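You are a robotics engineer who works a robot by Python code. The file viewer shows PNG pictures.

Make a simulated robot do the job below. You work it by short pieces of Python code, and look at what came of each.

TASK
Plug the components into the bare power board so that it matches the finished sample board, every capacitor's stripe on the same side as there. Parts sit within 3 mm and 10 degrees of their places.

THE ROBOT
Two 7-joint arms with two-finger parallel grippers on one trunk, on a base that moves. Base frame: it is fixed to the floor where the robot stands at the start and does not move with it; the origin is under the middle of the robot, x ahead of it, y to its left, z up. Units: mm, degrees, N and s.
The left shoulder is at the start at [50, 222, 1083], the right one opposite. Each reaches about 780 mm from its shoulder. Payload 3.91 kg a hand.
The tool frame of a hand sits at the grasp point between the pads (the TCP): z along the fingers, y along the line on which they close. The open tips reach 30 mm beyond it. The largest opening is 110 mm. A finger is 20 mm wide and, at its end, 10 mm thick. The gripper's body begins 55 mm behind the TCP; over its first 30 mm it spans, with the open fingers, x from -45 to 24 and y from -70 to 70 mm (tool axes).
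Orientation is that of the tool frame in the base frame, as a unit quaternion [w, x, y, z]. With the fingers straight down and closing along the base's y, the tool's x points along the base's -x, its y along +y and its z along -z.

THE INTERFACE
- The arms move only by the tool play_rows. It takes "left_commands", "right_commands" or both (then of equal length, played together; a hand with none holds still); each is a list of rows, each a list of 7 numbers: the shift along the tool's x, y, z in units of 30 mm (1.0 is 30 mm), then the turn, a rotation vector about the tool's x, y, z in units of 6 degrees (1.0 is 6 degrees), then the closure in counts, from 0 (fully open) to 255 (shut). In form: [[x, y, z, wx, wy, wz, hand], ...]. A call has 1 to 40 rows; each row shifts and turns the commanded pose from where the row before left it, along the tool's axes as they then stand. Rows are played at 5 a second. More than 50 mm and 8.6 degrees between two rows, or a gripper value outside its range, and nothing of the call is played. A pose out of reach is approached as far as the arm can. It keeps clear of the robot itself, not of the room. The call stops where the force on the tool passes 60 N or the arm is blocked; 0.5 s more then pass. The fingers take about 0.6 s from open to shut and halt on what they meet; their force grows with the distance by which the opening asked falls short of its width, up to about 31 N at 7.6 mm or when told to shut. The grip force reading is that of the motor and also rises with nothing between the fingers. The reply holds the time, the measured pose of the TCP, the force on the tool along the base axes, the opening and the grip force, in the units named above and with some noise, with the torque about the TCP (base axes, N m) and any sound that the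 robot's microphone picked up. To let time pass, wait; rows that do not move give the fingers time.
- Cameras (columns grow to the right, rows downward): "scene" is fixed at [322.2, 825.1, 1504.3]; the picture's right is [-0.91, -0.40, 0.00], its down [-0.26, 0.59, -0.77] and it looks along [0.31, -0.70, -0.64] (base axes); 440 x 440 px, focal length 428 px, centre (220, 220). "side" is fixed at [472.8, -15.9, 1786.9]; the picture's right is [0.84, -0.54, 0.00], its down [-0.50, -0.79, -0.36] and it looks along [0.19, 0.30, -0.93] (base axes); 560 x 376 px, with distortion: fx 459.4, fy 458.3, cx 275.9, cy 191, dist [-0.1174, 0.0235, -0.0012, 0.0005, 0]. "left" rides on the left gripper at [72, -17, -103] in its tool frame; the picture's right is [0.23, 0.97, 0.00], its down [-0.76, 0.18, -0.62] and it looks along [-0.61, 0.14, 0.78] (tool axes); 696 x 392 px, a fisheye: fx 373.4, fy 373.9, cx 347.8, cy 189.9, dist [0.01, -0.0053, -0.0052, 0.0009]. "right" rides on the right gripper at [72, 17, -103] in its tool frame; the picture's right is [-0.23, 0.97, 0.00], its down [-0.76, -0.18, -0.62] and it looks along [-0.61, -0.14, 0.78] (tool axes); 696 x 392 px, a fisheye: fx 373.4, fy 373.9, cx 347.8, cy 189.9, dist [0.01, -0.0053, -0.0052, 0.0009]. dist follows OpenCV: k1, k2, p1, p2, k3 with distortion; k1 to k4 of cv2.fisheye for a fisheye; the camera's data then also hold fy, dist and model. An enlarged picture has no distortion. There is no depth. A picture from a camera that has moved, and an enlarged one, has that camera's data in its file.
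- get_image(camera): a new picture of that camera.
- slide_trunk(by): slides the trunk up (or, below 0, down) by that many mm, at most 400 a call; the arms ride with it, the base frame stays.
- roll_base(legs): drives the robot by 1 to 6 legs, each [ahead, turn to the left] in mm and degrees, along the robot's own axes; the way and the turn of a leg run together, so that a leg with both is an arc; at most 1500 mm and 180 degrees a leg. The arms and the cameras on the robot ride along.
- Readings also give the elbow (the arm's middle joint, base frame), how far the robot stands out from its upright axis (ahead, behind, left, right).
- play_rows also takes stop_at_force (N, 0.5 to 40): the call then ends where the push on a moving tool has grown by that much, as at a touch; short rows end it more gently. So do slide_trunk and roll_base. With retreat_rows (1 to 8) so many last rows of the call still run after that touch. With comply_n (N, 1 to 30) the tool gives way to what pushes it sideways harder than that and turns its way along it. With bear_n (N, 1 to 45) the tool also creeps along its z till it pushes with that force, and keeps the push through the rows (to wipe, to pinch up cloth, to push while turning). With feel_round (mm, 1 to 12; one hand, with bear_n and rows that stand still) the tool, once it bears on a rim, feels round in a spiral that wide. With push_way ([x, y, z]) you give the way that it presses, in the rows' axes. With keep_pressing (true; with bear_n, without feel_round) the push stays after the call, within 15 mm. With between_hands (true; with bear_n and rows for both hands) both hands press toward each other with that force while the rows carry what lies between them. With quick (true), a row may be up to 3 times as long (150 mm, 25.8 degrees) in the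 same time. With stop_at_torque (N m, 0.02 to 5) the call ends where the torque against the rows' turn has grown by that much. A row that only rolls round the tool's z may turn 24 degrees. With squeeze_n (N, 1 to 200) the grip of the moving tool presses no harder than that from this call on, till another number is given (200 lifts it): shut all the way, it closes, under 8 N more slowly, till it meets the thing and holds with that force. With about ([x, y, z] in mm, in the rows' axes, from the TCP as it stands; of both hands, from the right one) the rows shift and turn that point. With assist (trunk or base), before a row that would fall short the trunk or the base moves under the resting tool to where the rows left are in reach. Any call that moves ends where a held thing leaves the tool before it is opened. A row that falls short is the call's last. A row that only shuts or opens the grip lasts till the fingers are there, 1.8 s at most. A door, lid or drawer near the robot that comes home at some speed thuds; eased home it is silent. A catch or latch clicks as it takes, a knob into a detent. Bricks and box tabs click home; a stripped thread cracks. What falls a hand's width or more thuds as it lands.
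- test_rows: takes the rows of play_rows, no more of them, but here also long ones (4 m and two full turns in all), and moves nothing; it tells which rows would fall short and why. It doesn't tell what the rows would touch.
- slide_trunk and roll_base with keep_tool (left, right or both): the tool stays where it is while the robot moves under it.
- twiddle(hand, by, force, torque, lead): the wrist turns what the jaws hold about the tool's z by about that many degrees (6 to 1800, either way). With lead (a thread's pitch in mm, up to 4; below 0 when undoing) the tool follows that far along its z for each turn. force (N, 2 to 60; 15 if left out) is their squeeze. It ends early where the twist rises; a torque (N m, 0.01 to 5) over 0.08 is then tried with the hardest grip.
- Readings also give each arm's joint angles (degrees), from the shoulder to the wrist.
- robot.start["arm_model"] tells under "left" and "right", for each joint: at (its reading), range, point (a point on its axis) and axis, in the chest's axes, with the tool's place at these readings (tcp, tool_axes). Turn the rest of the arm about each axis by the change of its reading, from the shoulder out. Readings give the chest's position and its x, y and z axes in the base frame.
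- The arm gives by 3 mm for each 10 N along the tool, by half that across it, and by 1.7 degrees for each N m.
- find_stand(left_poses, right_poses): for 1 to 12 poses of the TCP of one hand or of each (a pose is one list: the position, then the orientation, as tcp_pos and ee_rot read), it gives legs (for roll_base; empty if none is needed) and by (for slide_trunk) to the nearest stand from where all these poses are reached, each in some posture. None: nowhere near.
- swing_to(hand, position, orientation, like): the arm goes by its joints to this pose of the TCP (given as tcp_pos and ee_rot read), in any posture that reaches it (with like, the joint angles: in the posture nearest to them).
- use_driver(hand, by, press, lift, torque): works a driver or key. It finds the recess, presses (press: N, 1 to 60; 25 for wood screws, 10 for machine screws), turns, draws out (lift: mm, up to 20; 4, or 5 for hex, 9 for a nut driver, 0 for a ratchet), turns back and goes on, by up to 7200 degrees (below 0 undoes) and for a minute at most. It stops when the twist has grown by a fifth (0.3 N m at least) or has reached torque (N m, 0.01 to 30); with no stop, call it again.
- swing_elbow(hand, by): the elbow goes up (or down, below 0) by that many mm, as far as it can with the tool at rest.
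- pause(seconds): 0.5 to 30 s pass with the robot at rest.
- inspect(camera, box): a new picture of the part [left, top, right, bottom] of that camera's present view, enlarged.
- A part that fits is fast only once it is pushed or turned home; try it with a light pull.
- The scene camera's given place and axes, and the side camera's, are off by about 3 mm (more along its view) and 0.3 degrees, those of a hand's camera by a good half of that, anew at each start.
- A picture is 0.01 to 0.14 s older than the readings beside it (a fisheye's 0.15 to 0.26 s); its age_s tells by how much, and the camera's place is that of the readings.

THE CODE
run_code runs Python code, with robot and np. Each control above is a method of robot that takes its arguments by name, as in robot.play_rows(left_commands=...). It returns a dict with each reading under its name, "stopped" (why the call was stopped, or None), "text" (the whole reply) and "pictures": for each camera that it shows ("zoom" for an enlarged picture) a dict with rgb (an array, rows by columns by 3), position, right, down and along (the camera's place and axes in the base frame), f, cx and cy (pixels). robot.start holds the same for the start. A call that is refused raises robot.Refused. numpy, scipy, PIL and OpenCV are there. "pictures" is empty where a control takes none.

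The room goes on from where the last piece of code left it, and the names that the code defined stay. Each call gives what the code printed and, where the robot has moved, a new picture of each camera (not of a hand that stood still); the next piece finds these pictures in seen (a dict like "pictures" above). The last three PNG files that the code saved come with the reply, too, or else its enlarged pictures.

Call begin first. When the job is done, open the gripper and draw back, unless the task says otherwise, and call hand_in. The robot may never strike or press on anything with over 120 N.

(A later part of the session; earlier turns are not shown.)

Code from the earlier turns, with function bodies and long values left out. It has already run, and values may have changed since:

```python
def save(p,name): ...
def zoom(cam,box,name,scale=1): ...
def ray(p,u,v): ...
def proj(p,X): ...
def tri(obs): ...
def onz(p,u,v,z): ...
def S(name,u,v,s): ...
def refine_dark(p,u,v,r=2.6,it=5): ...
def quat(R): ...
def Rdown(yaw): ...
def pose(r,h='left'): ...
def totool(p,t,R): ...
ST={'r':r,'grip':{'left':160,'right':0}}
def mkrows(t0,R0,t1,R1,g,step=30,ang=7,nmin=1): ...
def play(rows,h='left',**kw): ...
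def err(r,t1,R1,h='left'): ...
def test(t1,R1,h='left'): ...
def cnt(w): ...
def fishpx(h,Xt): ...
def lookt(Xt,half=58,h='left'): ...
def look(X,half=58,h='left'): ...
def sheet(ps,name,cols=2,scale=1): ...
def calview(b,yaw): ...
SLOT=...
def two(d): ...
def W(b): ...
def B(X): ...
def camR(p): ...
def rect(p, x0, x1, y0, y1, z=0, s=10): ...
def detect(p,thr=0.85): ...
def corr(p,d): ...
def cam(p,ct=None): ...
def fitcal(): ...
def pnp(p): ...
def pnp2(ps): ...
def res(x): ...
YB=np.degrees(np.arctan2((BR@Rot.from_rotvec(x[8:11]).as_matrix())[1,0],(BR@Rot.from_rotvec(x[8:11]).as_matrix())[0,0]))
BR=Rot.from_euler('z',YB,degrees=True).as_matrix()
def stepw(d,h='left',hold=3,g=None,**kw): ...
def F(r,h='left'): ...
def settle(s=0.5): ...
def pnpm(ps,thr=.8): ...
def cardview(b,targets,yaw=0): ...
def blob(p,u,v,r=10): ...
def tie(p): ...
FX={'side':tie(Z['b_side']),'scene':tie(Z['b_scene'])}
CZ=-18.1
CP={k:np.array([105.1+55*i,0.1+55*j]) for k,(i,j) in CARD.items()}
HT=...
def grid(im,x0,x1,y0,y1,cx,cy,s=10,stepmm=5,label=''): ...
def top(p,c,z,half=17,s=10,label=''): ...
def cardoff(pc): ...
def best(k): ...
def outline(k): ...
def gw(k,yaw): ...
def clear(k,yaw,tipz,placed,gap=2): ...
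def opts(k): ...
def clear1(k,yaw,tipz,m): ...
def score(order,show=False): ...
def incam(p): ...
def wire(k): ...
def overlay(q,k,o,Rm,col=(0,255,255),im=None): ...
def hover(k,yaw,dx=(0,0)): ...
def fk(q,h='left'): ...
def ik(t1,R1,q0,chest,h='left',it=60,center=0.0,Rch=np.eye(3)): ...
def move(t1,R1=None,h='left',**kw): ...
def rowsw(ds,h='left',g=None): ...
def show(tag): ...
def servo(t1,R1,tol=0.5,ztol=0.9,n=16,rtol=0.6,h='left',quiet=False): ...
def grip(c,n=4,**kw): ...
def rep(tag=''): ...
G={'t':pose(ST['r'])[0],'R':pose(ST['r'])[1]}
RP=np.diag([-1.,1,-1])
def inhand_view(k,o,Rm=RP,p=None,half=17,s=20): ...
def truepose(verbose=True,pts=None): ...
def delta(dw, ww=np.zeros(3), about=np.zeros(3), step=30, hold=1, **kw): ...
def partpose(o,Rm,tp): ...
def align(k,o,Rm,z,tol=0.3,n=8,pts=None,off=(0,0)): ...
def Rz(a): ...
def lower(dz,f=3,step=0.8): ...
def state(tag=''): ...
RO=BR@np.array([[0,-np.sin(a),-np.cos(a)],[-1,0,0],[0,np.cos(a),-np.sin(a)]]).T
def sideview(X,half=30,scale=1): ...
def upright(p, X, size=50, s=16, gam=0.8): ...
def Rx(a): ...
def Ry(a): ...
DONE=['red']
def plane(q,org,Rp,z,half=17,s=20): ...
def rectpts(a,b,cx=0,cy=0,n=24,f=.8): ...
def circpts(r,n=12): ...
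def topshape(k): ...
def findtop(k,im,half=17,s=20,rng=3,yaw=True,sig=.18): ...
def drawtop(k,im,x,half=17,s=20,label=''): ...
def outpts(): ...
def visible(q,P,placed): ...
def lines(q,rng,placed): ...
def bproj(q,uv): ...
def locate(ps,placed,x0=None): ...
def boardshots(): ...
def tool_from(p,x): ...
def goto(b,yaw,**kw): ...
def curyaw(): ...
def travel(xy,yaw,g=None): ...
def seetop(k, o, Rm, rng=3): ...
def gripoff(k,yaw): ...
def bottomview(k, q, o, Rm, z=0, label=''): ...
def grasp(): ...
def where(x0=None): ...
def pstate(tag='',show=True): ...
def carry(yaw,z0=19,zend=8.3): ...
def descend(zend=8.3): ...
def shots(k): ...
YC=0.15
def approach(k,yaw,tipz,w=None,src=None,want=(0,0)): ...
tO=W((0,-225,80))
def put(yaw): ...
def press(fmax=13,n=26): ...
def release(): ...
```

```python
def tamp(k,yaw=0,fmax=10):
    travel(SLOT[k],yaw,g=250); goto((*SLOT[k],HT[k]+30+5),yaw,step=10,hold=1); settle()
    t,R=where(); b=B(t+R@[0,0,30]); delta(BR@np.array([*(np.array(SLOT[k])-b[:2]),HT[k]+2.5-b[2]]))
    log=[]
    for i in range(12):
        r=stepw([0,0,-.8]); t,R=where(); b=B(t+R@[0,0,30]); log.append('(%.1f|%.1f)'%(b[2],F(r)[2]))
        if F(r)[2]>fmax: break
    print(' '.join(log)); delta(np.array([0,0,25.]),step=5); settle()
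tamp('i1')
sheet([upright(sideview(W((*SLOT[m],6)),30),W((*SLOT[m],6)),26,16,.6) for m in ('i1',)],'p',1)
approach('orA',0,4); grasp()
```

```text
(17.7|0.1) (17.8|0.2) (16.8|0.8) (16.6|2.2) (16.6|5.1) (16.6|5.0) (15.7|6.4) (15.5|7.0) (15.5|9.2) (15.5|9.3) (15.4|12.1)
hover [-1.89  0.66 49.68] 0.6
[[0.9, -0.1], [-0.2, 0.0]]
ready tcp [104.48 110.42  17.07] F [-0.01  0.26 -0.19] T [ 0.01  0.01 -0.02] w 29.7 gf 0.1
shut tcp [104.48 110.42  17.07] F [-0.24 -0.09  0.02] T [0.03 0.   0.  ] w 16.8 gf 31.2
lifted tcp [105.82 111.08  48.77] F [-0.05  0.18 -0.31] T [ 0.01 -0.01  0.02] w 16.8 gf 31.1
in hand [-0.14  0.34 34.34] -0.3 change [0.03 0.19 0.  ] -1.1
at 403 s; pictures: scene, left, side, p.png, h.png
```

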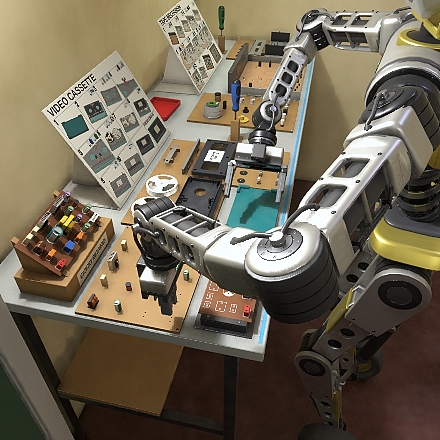

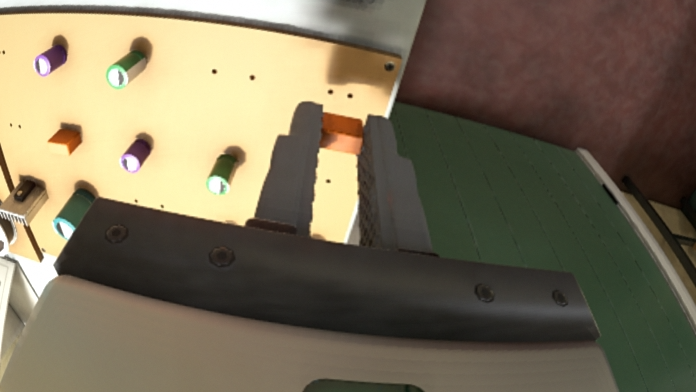

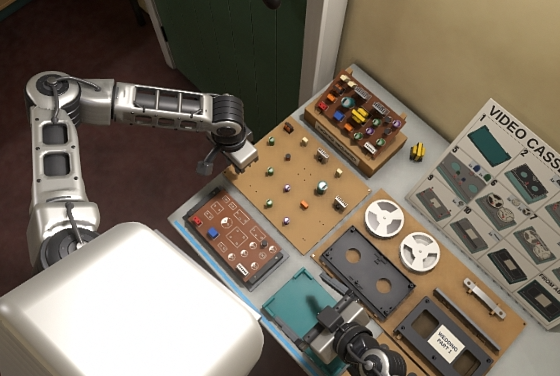

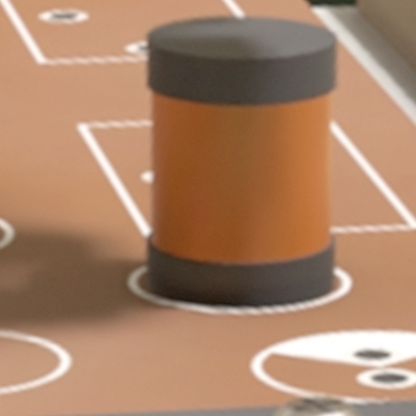

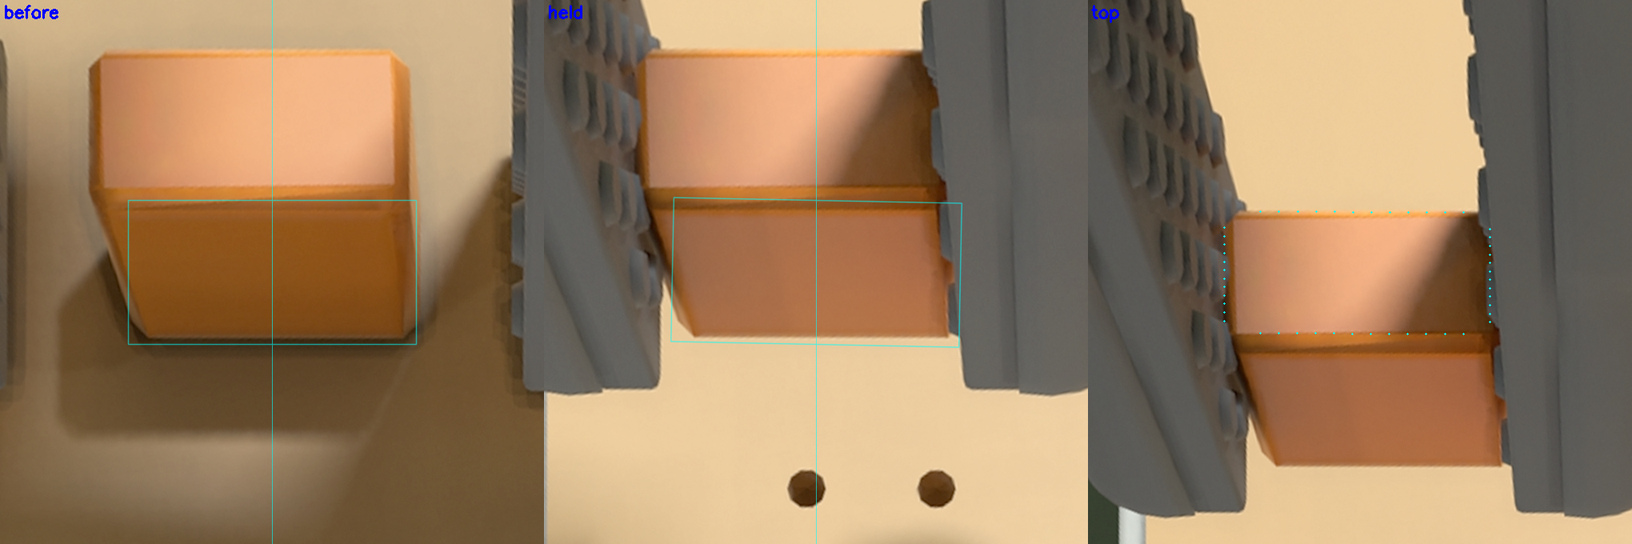

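```python
_ts=topshape
def topshape(k):
    if k in('orA','orB'): return rectpts(3.6,8.0)
    if k=='blue': return rectpts(6.55,8.55)
    if k in('crA','crB'): return rectpts(3.6,5.6)
    return _ts(k)
G['o']=np.array([0.0,0.15,34.3]); G['Rm']=RP.copy()
put(0)
approach('g1',0,8.5); grasp()
```

```text
high pins/bottom [ 0.64  1.34 42.65] w [0.2 0.2 0.2] F [-0.3 -0.2 -0.2] (34, 487)
down pins/bottom [ 0.74 -0.3  19.32] w [ 0.3 -0.3 -0.3] F [-0.1  0.5  0.1] (32, 461)
down pins/bottom [-0.58  0.16 15.66] w [ 0.3 -0.3 -0.3] F [ 0.1 -0.1 -0.1] (33, 445)
down pins/bottom [ 0.35  0.1  12.15] w [ 0.3 -0.3 -0.3] F [-0.2 -0.2 -0.1] (31, 440)
down pins/bottom [-0.38 -0.04  8.63] w [ 0.3 -0.3 -0.3] F [ 0.2  0.1 -0.5] (30, 431)
['heard: snap']
(-0.5 0.1 7.9|0.8) (-0.5 0.0 7.2|1.3) (-0.5 0.0 6.3|1.5) (-0.5 0.0 6.1|2.2) (-0.5 -0.1 4.7|4.7) (-0.5 -0.1 4.7|4.7) (-0.5 -0.2 4.0|6.2) (-0.5 -0.2 3.7|6.6) (-0.5 -0.2 2.0|6.2) (-0.4 -0.2 1.0|6.2)* (-0.4 -0.2 0.7|8.0) (-0.4 -0.2 0.7|11.2)
SNAP F [-0.92  1.62 11.24]
pull pins/bottom [-0.45 -0.18  0.69] w [ 0.2 -0.3 -0.3] F [ 0.6 -0.1 -3. ] (27, 410)
opened tcp [-13.96  70.24  34.27] F [-0.01  0.18  0.26] T [0.02 0.03 0.02] w 21.8 gf 0.1
placed orA [-0.01 -0.37  0.83]
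hover [-1.44 -0.43 56.18] 0.0
[[0.1, -0.2], [0.2, 0.4], [-0.8, 0.6], [0.9, 0.2], [-0.3, -0.2]]
ready tcp [104.85  -1.1   20.47] F [-0.11  0.07 -0.1 ] T [0.   0.   0.03] w 25.0 gf 0.0
shut tcp [104.75  -1.08  20.47] F [-0.13  0.14  0.  ] T [0.01 0.03 0.  ] w 11.6 gf 31.0
lifted tcp [104.03  -0.03  52.77] F [-0.15 -0.23 -0.06] T [ 0.05 -0.03  0.  ] w 11.6 gf 31.2
in hand [-0.22  0.05 38.51] 0.0 change [0.03 0.12 0.  ] 0.0
at 455 s; pictures: scene, left, side, p.png, h.png
```

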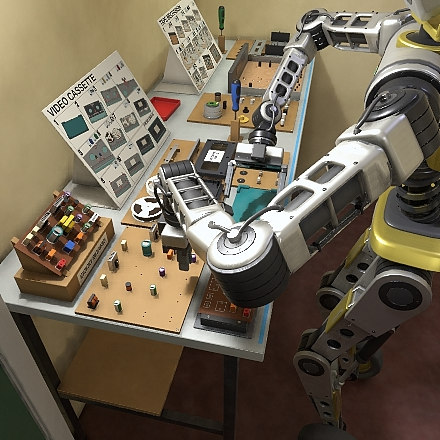

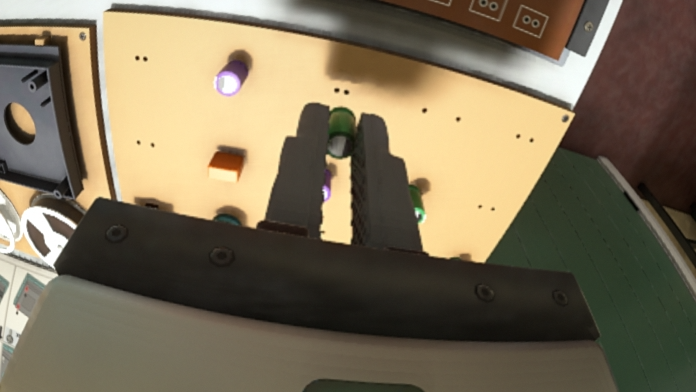

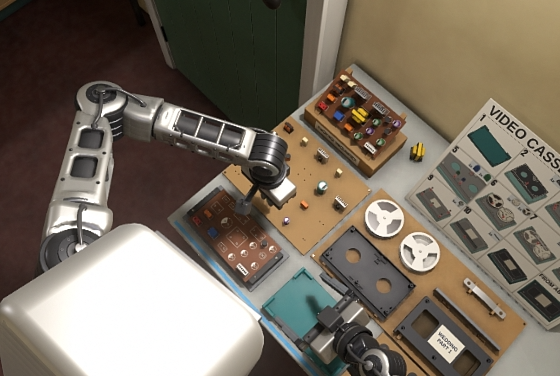

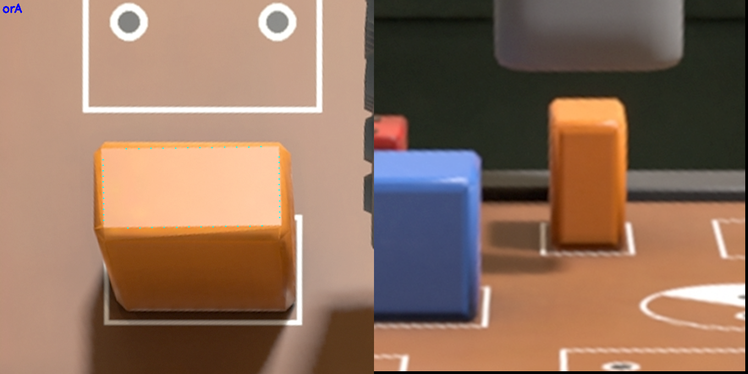

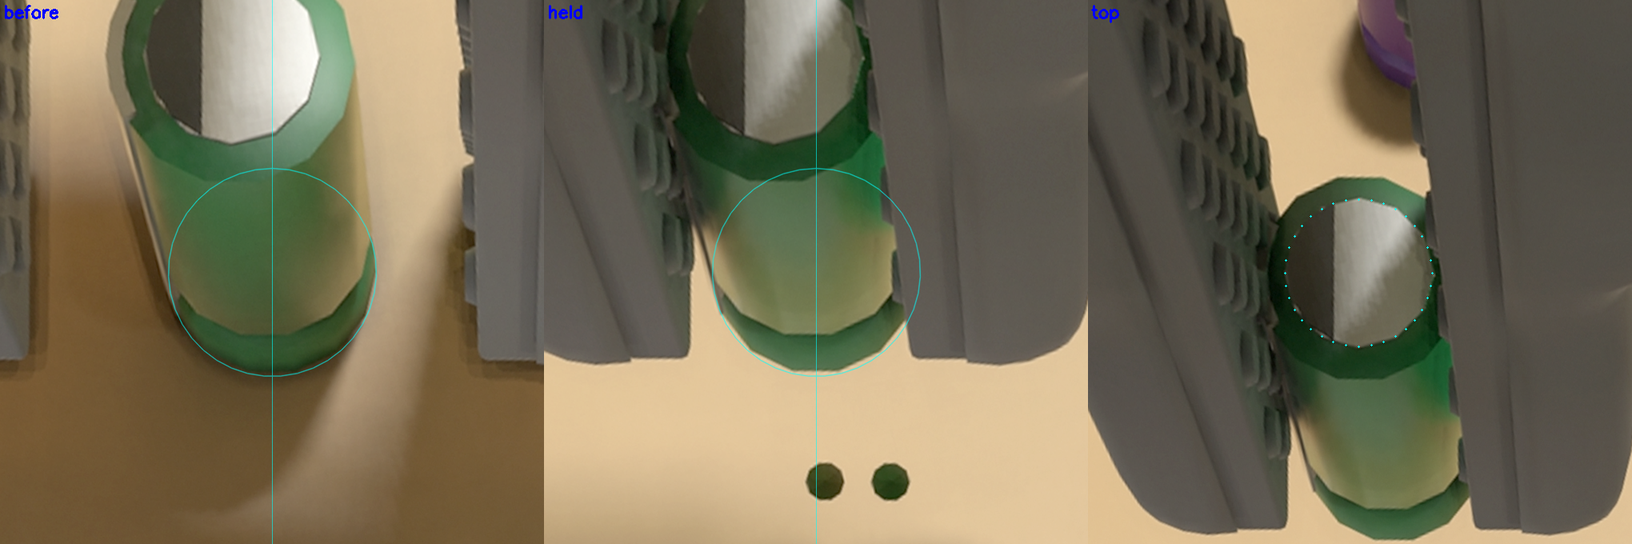

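```python
put(0)
approach('p2',105,4); print(ST['r']['left_joint angles']); grasp()
```

```text
high pins/bottom [-1.01  0.16 40.81] w [0.3 0.2 0.3] F [0.3 0.1 0. ] (28, 426)
down pins/bottom [ 0.67  0.34 19.51] w [-0.2  0.   0.3] F [ 0.1 -0.4 -0.1] (25, 390)
down pins/bottom [ 0.46 -0.7  15.65] w [-0.2  0.   0.2] F [ 0.4  0.  -0. ] (23, 366)
down pins/bottom [ 0.12  0.27 12.07] w [-0.2  0.   0.2] F [-0.3 -0.   0.1] (18, 334)
down pins/bottom [0.12 0.26 8.96] w [-0.2  0.   0.2] F [ 0.2  0.3 -0.3] (17, 325)
['heard: snap']
(0.1 0.3 7.9|-0.1) (-0.0 0.3 7.0|0.3) (-0.0 0.3 6.3|1.1) (-0.0 -0.4 5.3|1.8) (-0.0 -0.4 4.7|3.8) (-0.0 -0.4 4.5|5.2) (-0.0 -0.3 3.6|5.6) (-0.0 -0.3 3.1|6.7) (-0.0 -0.3 1.5|6.7) (-0.0 -0.3 0.7|5.9)* (-0.0 -0.3 0.0|6.0) (-0.0 -0.3 -0.0|10.2) (-0.0 -0.3 -0.0|10.2) (-0.0 -0.3 -0.0|13.5)
SNAP F [-1.17  1.83 13.54]
pull pins/bottom [-0.02 -0.34  0.  ] w [-0.2  0.1  0.3] F [ 0.3 -0.5 -2.9] (14, 277)
opened tcp [-37.07 -35.21  39.07] F [ 0.06  0.07 -0.52] T [-0.01  0.06  0.01] w 16.5 gf 0.1
placed g1 [ 0.12 -0.19  0.  ]
hover [-0.56  0.09 50.78] 0.0
[[0.8, 0.6], [0.1, 0.4], [0.4, -0.0]]
ready tcp [160.19   1.46  16.47] F [ 0.12 -0.47 -0.01] T [-0.01  0.    0.02] w 25.3 gf 0.0
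[50.1, 53.6, -68.5, 93.6, 66.4, -79.9, 153.5]
shut tcp [160.35   1.22  16.07] F [-0.06  0.06 -0.19] T [0.04 0.02 0.  ] w 11.3 gf 30.9
lifted tcp [160.77   0.23  48.27] F [ 0.01 -0.22  0.13] T [ 0.01  0.03 -0.06] w 11.3 gf 31.1
in hand [-0.17  0.05 34.11] 0.0 change [-0.57 -0.08  0.  ] 0.0
at 508 s; pictures: scene, left, side, p.png, h.png
```

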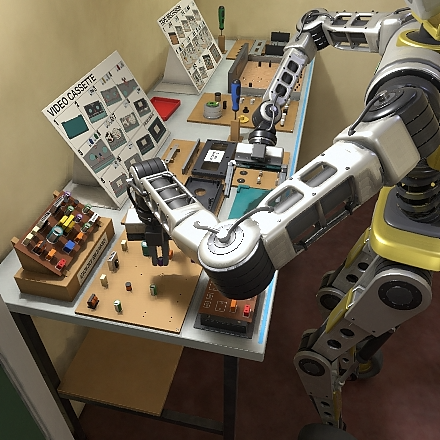

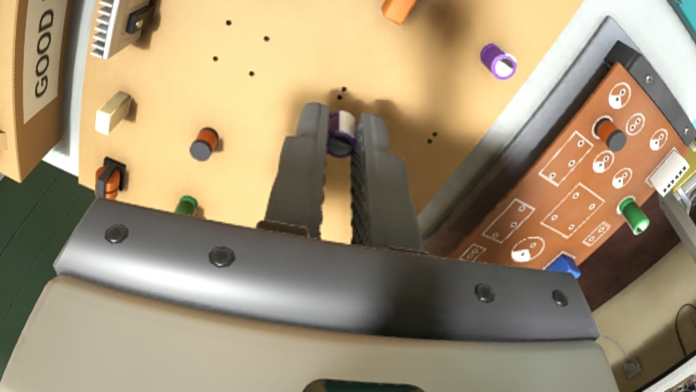

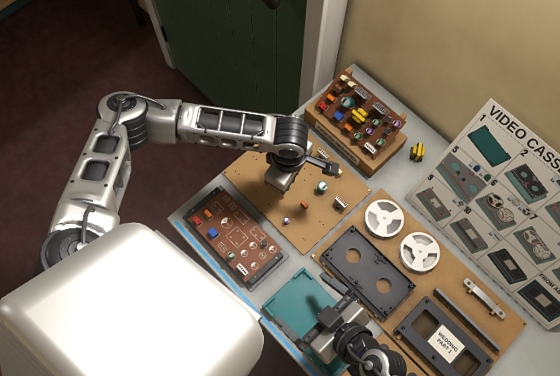

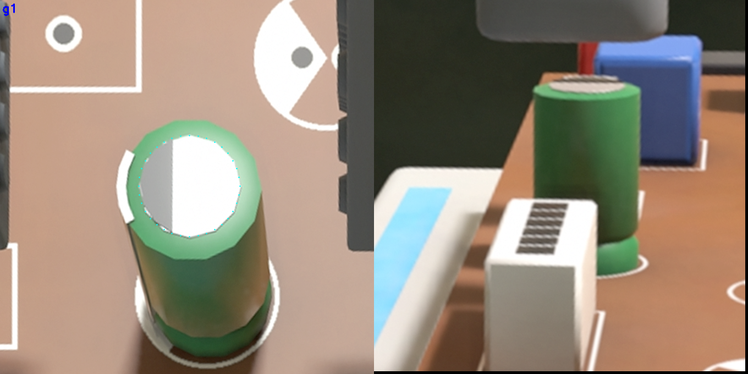

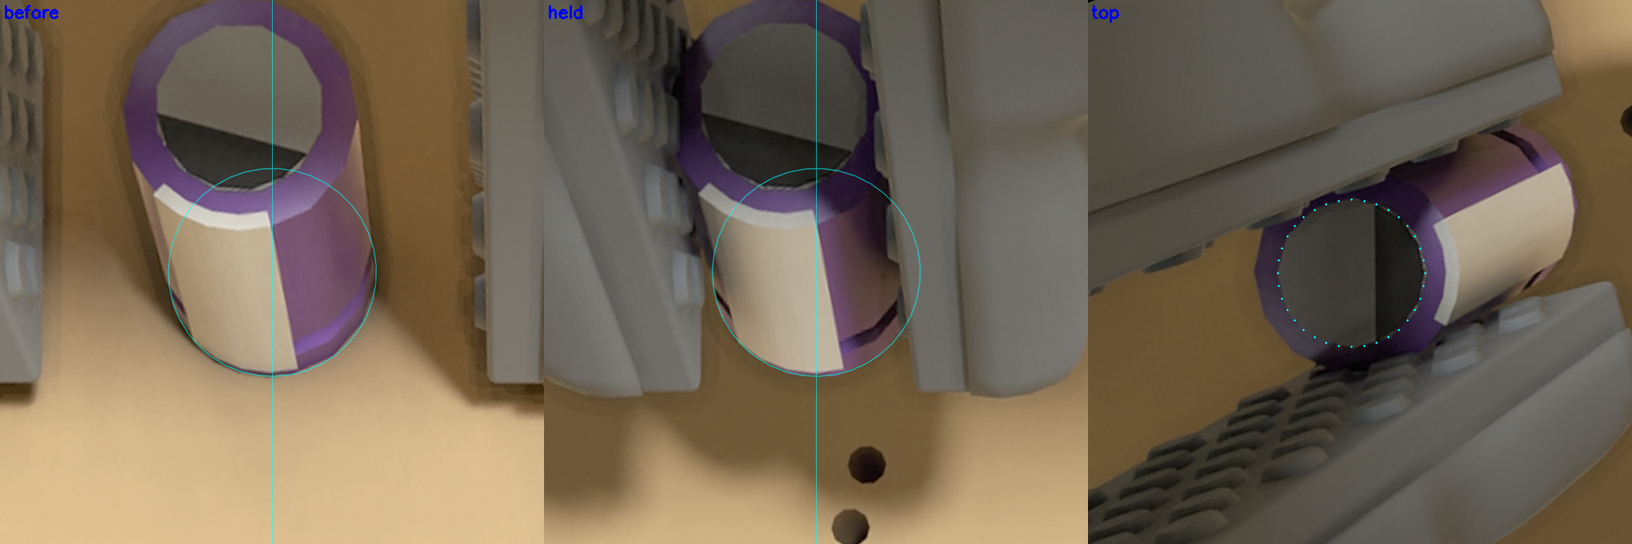

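```python
FX['scene']=FX['scene']
def S2(name,cm,u,v,s): p,a,b=S(name,u,v,s); return (corr(p,FX[cm]),a,b)
for nm,a,b in (('screw far',(1068,641),(460,73)),('screw near',(883,814),(713,113)),('clamp corner far out',(1130,622),(404,52)),('clamp corner near out',(857,875),(781,108)),('board corner',(1117,566),(361,88))):
    X,e=tri([S2('b_side','side',*a,2.5),S2('b_scene','scene',*b,2.3)]); print(nm,B(X),e)
c,s=np.cos(np.radians(-75)),np.sin(np.radians(-75))
for sx in(-11,11):
    for sy in(-18.5,18.5): print(np.array(SLOT['p2'])+sx*np.array([c,s])+sy*np.array([-s,c]))
```

```text
screw far [  30.18 -101.27    2.78] [0.21, 0.21]
screw near [ -29.85 -101.39    2.54] [0.1, 0.1]
clamp corner far out [  44.81 -107.73    0.46] [0.03, 0.03]
clamp corner near out [ -44.36 -107.62    1.53] [0.61, 0.61]
board corner [ 52.36 -95.31  -1.32] [0.05, 0.05]
[ 16.78 -76.66]
[ 52.52 -67.09]
[ 22.48 -97.91]
[ 58.22 -88.34]
at 508 s; pictures: none, as the robot has not moved
```

```python
G['Rm']=G['Rm']@Rz(180)
put(-75)
approach('i2',15,4); grasp()
```

```text
high pins/bottom [-0.34 -0.88 42.3 ] w [-0.4 -0.3  0.1] F [ 0.3  0.3 -0.1] (11, 173)
down pins/bottom [ 0.46  0.2  19.08] w [0.1 0.4 0.1] F [0.1 0.1 0.1] (12, 183)
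down pins/bottom [-0.36  0.11 15.63] w [0.1 0.4 0. ] F [-0.  -0.1  0. ] (11, 186)
down pins/bottom [ 0.15  0.29 11.42] w [ 0.2 -0.1  0. ] F [ 0.  -0.2  0.1] (11, 185)
down pins/bottom [0.3  0.33 8.92] w [ 0.2 -0.   0. ] F [-0.1 -0.1 -0. ] (10, 185)
['heard: snap']
(0.3 0.3 7.9|-0.2) (0.1 -0.6 6.6|0.5) (0.1 -0.4 6.6|0.5) (0.1 -0.3 5.2|2.1) (0.1 -0.3 5.0|2.4) (0.1 -0.4 4.5|4.4) (0.1 -0.5 4.3|4.6) (0.1 -0.5 3.5|5.3) (0.1 -0.5 3.1|6.0) (0.1 -0.5 2.3|7.1) (0.1 -0.4 1.1|6.0) (0.1 -0.5 -0.3|6.5)* (0.1 -0.5 -0.4|9.7) (0.1 -0.5 -0.4|11.9)
SNAP F [-2.6   0.41 11.87]
pull pins/bottom [ 0.11 -0.52 -0.4 ] w [ 0.1 -0.1 -0. ] F [ 0.3 -1.  -2.1] (11, 190)
opened tcp [ 37.2  -82.13  34.17] F [ 0.07  0.21 -0.06] T [-0.   -0.01  0.  ] w 16.6 gf 0.0
placed p2 [-0.  -0.4  0. ]
hover [-1.6   0.37 49.98] 0.0
[[0.9, -0.1], [1.3, -0.3], [0.6, 0.1]]
ready tcp [213.54  54.26  16.47] F [ 0.71 -0.06  0.18] T [-0.01 -0.02 -0.03] w 23.5 gf 0.0
shut tcp [213.52  54.16  16.07] F [ 0.11  0.15 -0.01] T [-0.01  0.02 -0.01] w 10.9 gf 31.2
lifted tcp [214.06  54.36  49.37] F [ 0.12 -0.06 -0.02] T [-0.01  0.   -0.02] w 10.9 gf 31.1
in hand [-0.2   1.23 34.27] 0.0 change [-0.82  0.95  0.  ] 0.0
at 564 s; pictures: scene, left, side, p.png, h.png
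```

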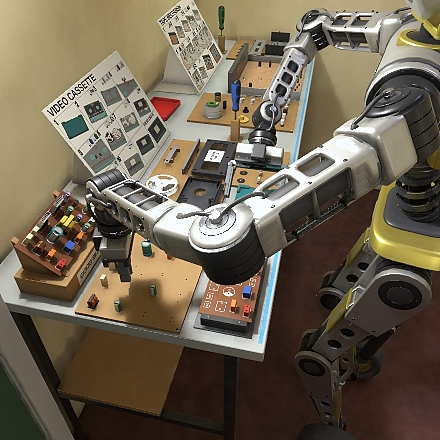

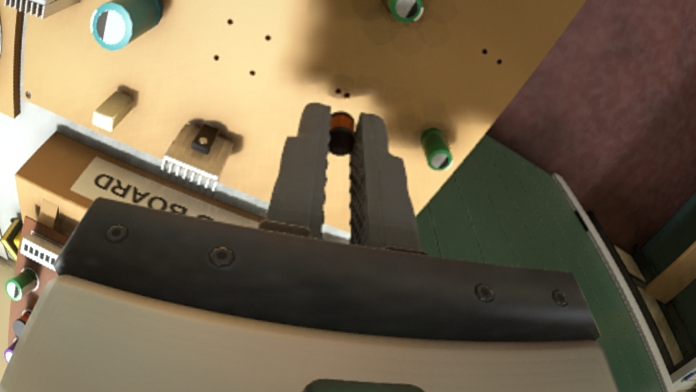

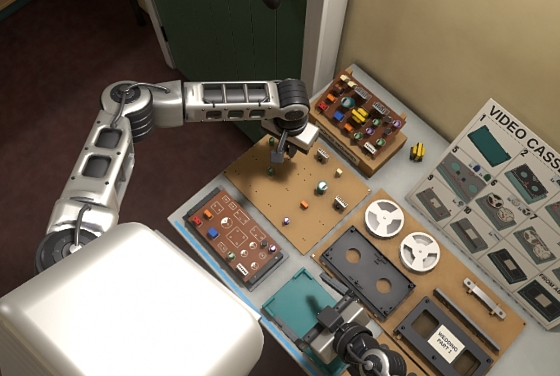

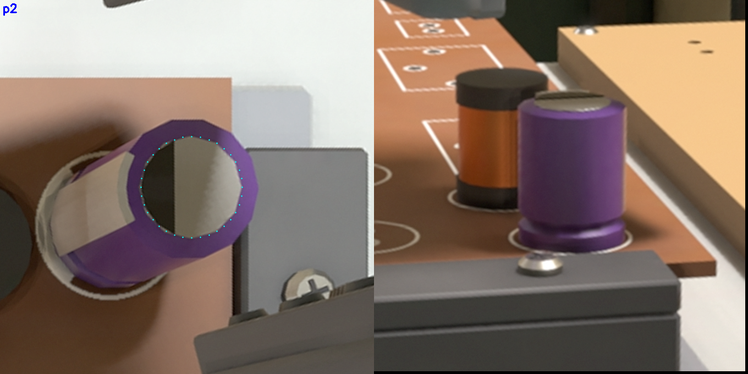

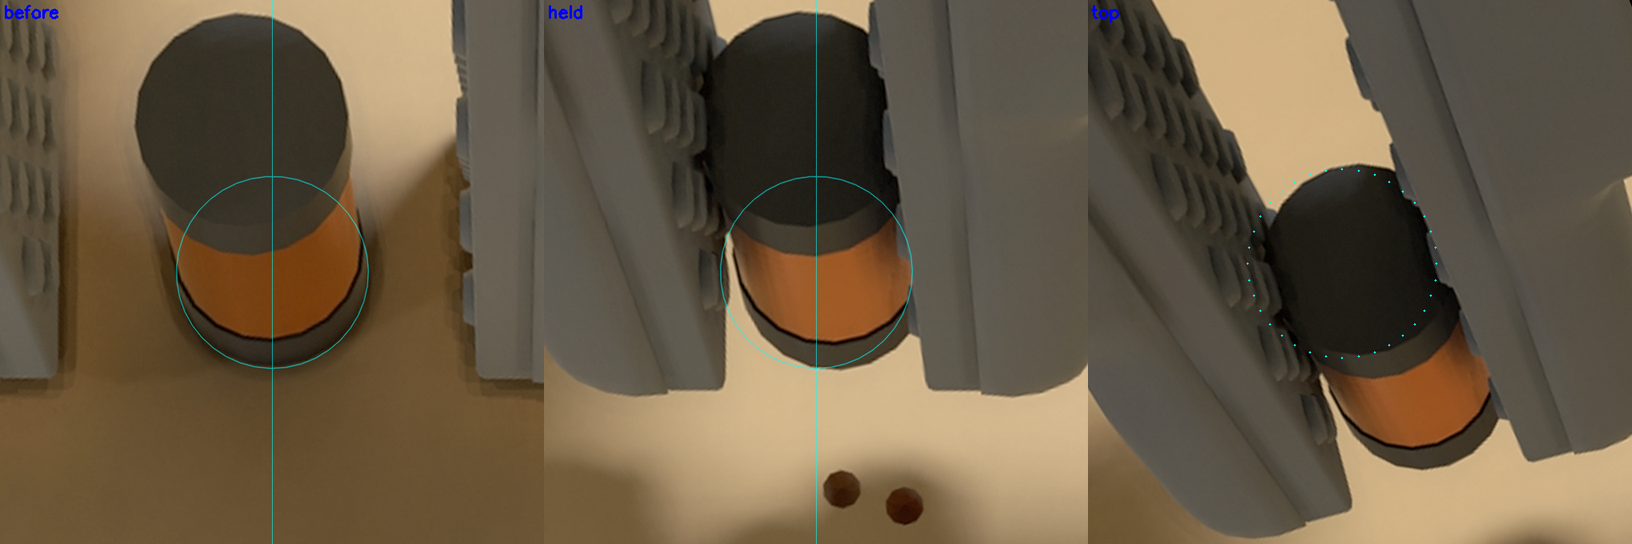

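```python
G['o']=np.array([0.05,0.1,33.9])
put(15)
approach('orB',-90,4); print(ST['r']['left_joint angles']); grasp()
```

```text
high pins/bottom [-0.75  0.38 40.59] w [ 0.3 -0.2 -0.2] F [-0.3  0.1  0.1] (29, 483)
down pins/bottom [-0.51 -0.63 18.85] w [ 0.3 -0.2 -0.2] F [0.1 0.1 0. ] (30, 443)
down pins/bottom [-0.4  -0.48 15.45] w [ 0.3 -0.2 -0.2] F [ 0.4 -0.  -0.3] (27, 435)
down pins/bottom [-0.47 -0.06 11.96] w [ 0.3 -0.2 -0.2] F [ 0.4  0.  -0.1] (25, 422)
down pins/bottom [0.36 0.13 7.95] w [ 0.3 -0.2 -0.2] F [ 0.2  0.1 -0.4] (25, 409)
['heard: snap']
(0.3 0.2 7.1|0.3) (0.3 0.1 6.3|1.0) (0.3 0.1 5.8|1.4) (0.3 0.1 4.9|3.1) (0.3 0.0 4.5|4.3) (0.3 -0.0 4.4|5.4) (0.3 -0.0 3.6|5.8) (0.3 -0.0 3.0|6.9) (0.3 -0.0 1.5|6.7) (0.3 -0.0 0.8|6.4)* (0.3 -0.0 -0.1|8.1) (0.3 -0.0 -0.1|10.2) (0.3 -0.0 -0.1|12.6)
SNAP F [-1.04  1.87 12.64]
pull pins/bottom [ 0.27 -0.05  0.  ] w [ 0.1  0.5 -0.2] F [-1.3 -0.7 -3. ] (22, 384)
opened tcp [ 13.1  -78.28  33.97] F [-0.35  0.08 -0.01] T [0.   0.   0.03] w 15.7 gf 0.0
placed i2 [ 0.34 -0.14  0.  ]
hover [ 1.56 -0.69 49.53] 0.4
[[-0.6, 1.3], [-0.7, 0.2]]
ready tcp [160.32 -54.85  16.37] F [ 0.27  0.06 -0.33] T [ 0.01  0.01 -0.01] w 20.6 gf 0.1
[61.9, 47.4, -84.6, 92.4, 69.8, -75.2, -32.3]
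shut tcp [160.32 -54.85  16.47] F [ 0.2  -0.06  0.06] T [-0.01 -0.04  0.  ] w 7.9 gf 30.9
lifted tcp [158.8  -54.26  47.07] F [-0.09  0.18  0.28] T [0.   0.01 0.01] w 7.9 gf 30.8
in hand [-0.64  0.72 34.14] 1.0 change [0.09 0.35 0.  ] -2.2
at 616 s; pictures: scene, left, side, p.png, h.png
```

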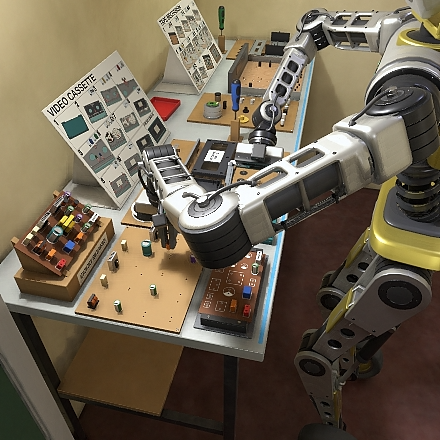

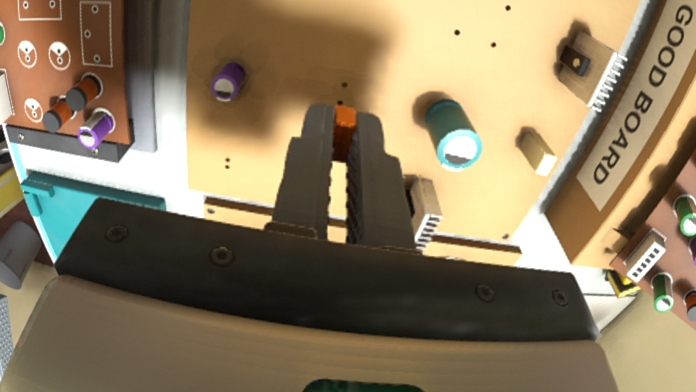

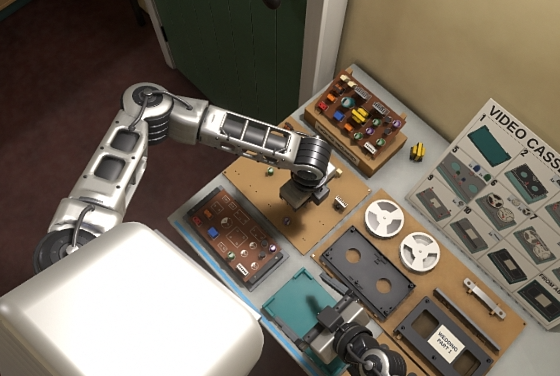

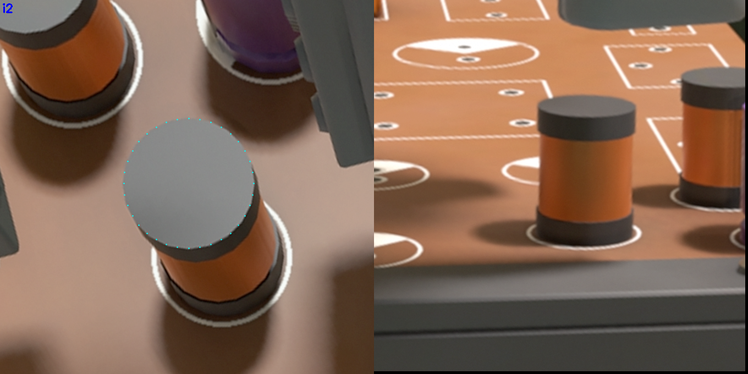

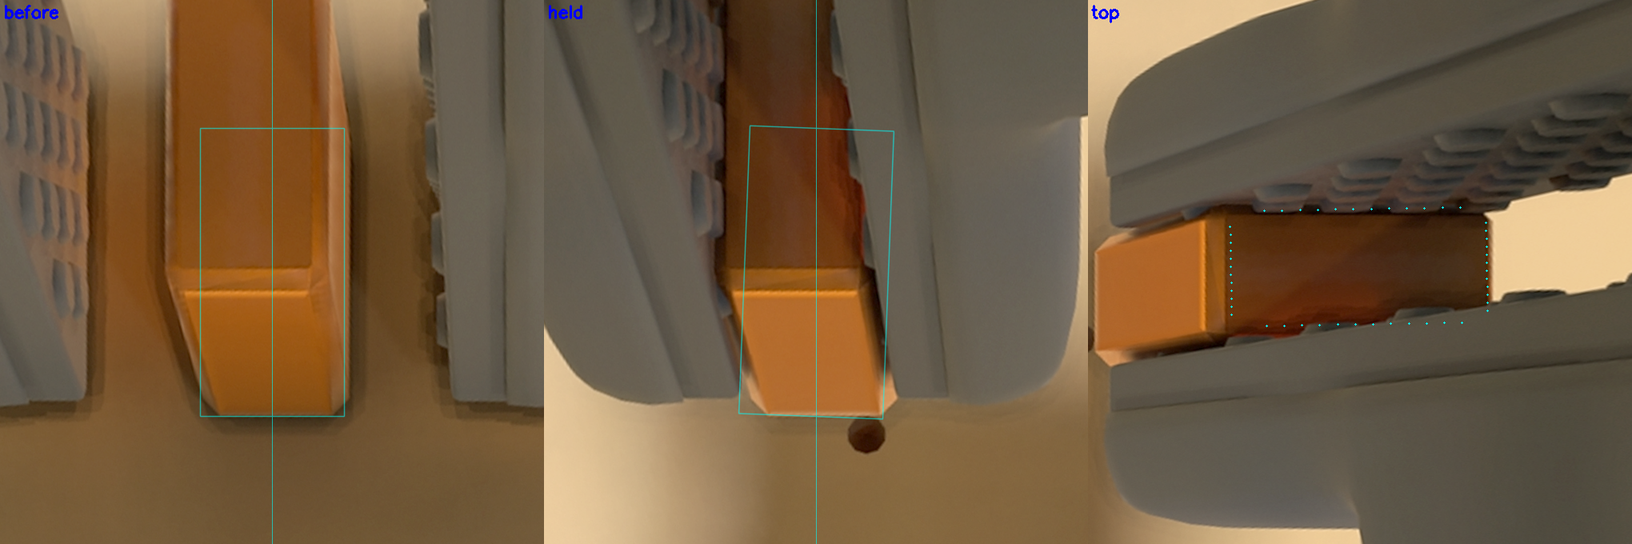

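```python
G['o']=np.array([-0.45,0.2,34.1]); G['Rm']=G['Rm0'].copy()
put(-90)
approach('g2',-45,8.5); grasp()
```

```text
high pins/bottom [ 0.02 -0.4  43.72] w [-0.  -0.1 -0.3] F [ 0.3  0.3 -0.1] (25, 389)
down pins/bottom [ 0.04 -0.3  19.82] w [ 0.  -0.1  0.2] F [ 0.1  0.1 -0. ] (23, 352)
down pins/bottom [ 0.34 -0.21 16.94] w [-0.  -0.1  0.2] F [0.1 0.2 0. ] (24, 345)
down pins/bottom [ 0.09 -0.22 12.81] w [-0.  -0.1  0.2] F [ 0.2 -0.4  0.1] (22, 329)
down pins/bottom [-0.7  -0.28  9.51] w [-0.  -0.1  0.2] F [0.  0.1 0.1] (21, 325)
down pins/bottom [0.08 0.1  7.89] w [ 0.  -0.1  0.2] F [-0.1 -0.2 -0.2] (19, 323)
['heard: snap']
(0.1 0.1 6.9|0.2) (0.3 0.1 6.0|0.4) (0.3 0.0 5.3|1.2) (0.3 -0.0 4.4|2.0) (0.3 -0.1 4.2|2.7) (0.3 -0.2 3.6|4.8) (0.3 -0.3 3.4|4.9) (0.3 -0.4 2.3|6.3) (0.3 -0.4 1.9|7.2) (0.3 -0.5 1.6|7.4) (0.3 -0.7 -0.3|5.8)* (0.3 -0.7 -1.1|6.8) (0.3 -0.7 -1.1|10.6)
SNAP F [ 0.08 -0.01 10.56]
pull pins/bottom [ 0.27 -0.73 -1.08] w [-0.2 -0.1  0.2] F [ 1.2 -3.7 -3.2] (19, 312)
opened tcp [-36.91  -5.31  32.77] F [ 0.12 -0.53 -0.05] T [0.   0.01 0.01] w 12.9 gf 0.1
placed orB [ 0.27 -0.23  3.57]
hover [ 0.2   0.06 56.48] 0.0
[[0.1, -0.1], [-0.2, -0.1]]
ready tcp [159.62  54.38  20.77] F [-0.69 -0.1   0.23] T [0.01 0.02 0.02] w 25.0 gf 0.1
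shut tcp [159.62  54.38  20.77] F [-0.12  0.08  0.06] T [ 0.01  0.01 -0.02] w 11.5 gf 30.9
lifted tcp [158.72  56.08  52.37] F [-0.36 -0.12 -0.28] T [0.01 0.03 0.02] w 11.5 gf 31.1
in hand [-0.18  0.13 38.59] 0.0 change [0.06 0.1  0.  ] 0.0
at 666 s; pictures: scene, left, side, p.png, h.png
```

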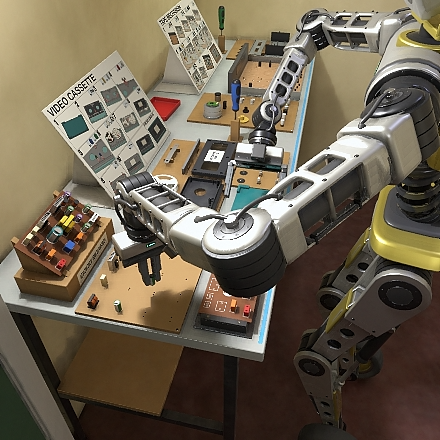

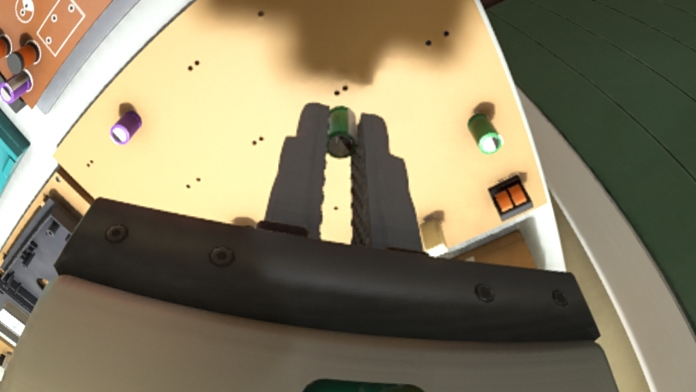

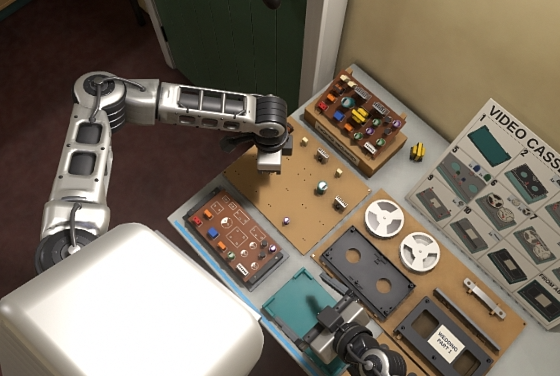

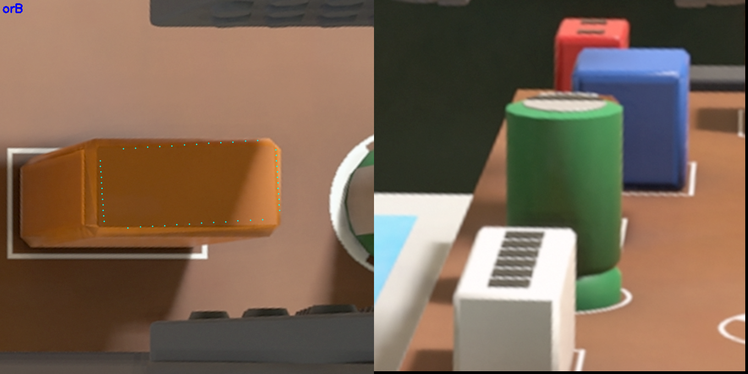

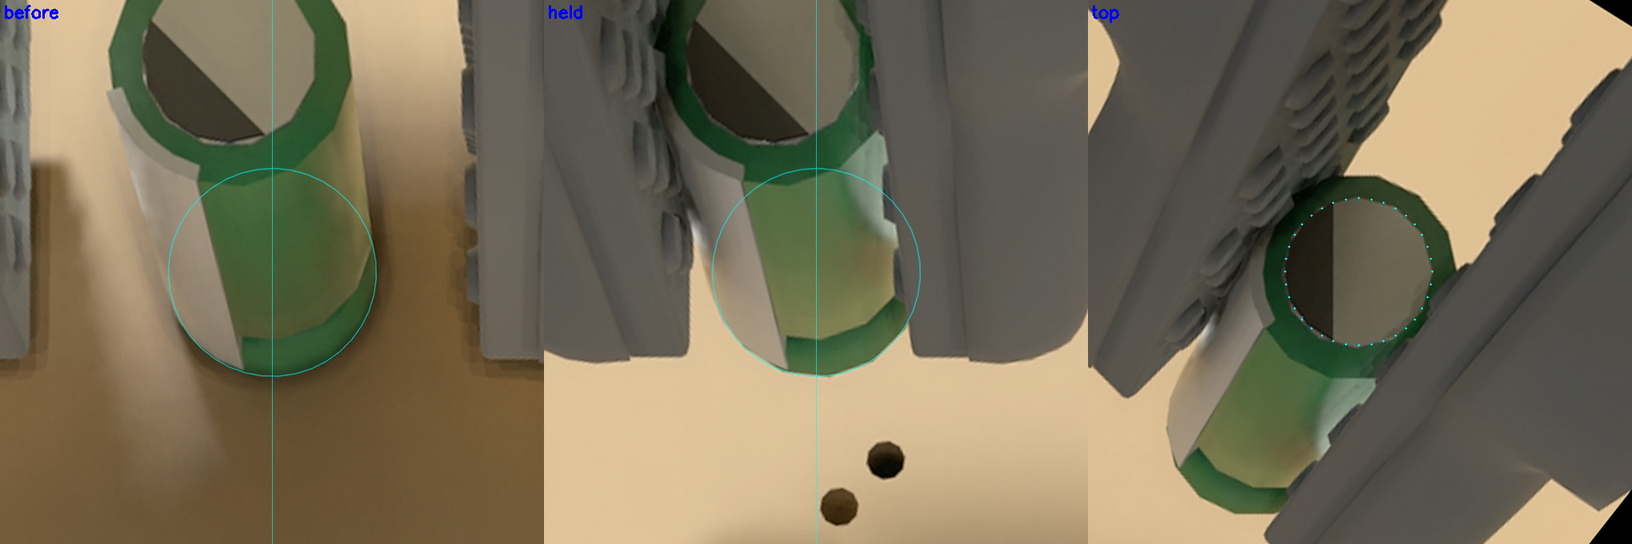

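```python
put(-45)
approach('crA',0,11); grasp()
```

```text
high pins/bottom [ 0.97 -0.69 41.34] w [-0.  -0.3 -0.3] F [ 0.   0.2 -0.3] (24, 362)
down pins/bottom [ 0.01  0.66 19.29] w [-0.1  0.1  0.2] F [0.1 0.3 0.2] (22, 349)
down pins/bottom [-0.39 -0.1  15.98] w [-0.2  0.1  0.2] F [-0.3 -0.2 -0.1] (22, 351)
down pins/bottom [-0.27 -0.07 12.75] w [-0.2  0.1  0.2] F [-0.1 -0.3 -0.2] (22, 349)
down pins/bottom [0.14 0.08 9.11] w [-0.1  0.1  0.2] F [ 0.3 -0.2 -0.1] (21, 340)
['heard: snap']
(-0.0 0.9 7.6|0.1) (0.3 0.6 6.8|0.2) (0.4 0.6 6.0|1.0) (0.4 0.6 5.4|1.4) (0.4 0.6 4.7|2.3) (0.4 0.4 4.1|4.2) (0.4 0.3 3.9|5.1) (0.4 0.2 2.9|5.7) (0.4 0.1 2.4|6.9) (0.4 0.1 2.1|7.3) (0.4 -0.1 0.4|6.0)* (0.4 -0.1 -0.7|6.4) (0.4 -0.1 -0.7|7.0) (0.4 -0.1 -0.7|10.2) (0.4 -0.1 -0.8|12.8)
SNAP F [-0.65  1.81 12.83]
pull pins/bottom [ 0.41 -0.16 -0.7 ] w [-0.3  0.1  0.2] F [ 0.9 -2.3 -3.2] (23, 338)
opened tcp [ 12.54 -47.34  38.17] F [ 0.02 -0.23 -0.02] T [-0.02 -0.02  0.02] w 16.4 gf 0.0
placed g2 [0.07 0.3  0.  ]
hover [ 0.77 -0.31 59.58] -0.7
[[-0.1, 1.7], [-0.4, -0.1]]
ready tcp [270.46  55.49  22.27] F [-0.09  0.07  0.3 ] T [-0.02  0.02  0.02] w 24.5 gf 0.1
shut tcp [269.    56.38  23.27] F [-0.08 -0.31  0.1 ] T [0.03 0.   0.01] w 11.9 gf 30.6
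lifted tcp [270.09  55.16  55.67] F [ 0.05 -0.07  0.02] T [-0.01 -0.01  0.01] w 11.9 gf 31.2
in hand [-0.58  0.29 40.72] 0.0 change [-0.15  0.2   0.  ] -0.4
at 718 s; pictures: scene, left, side, p.png, h.png
```

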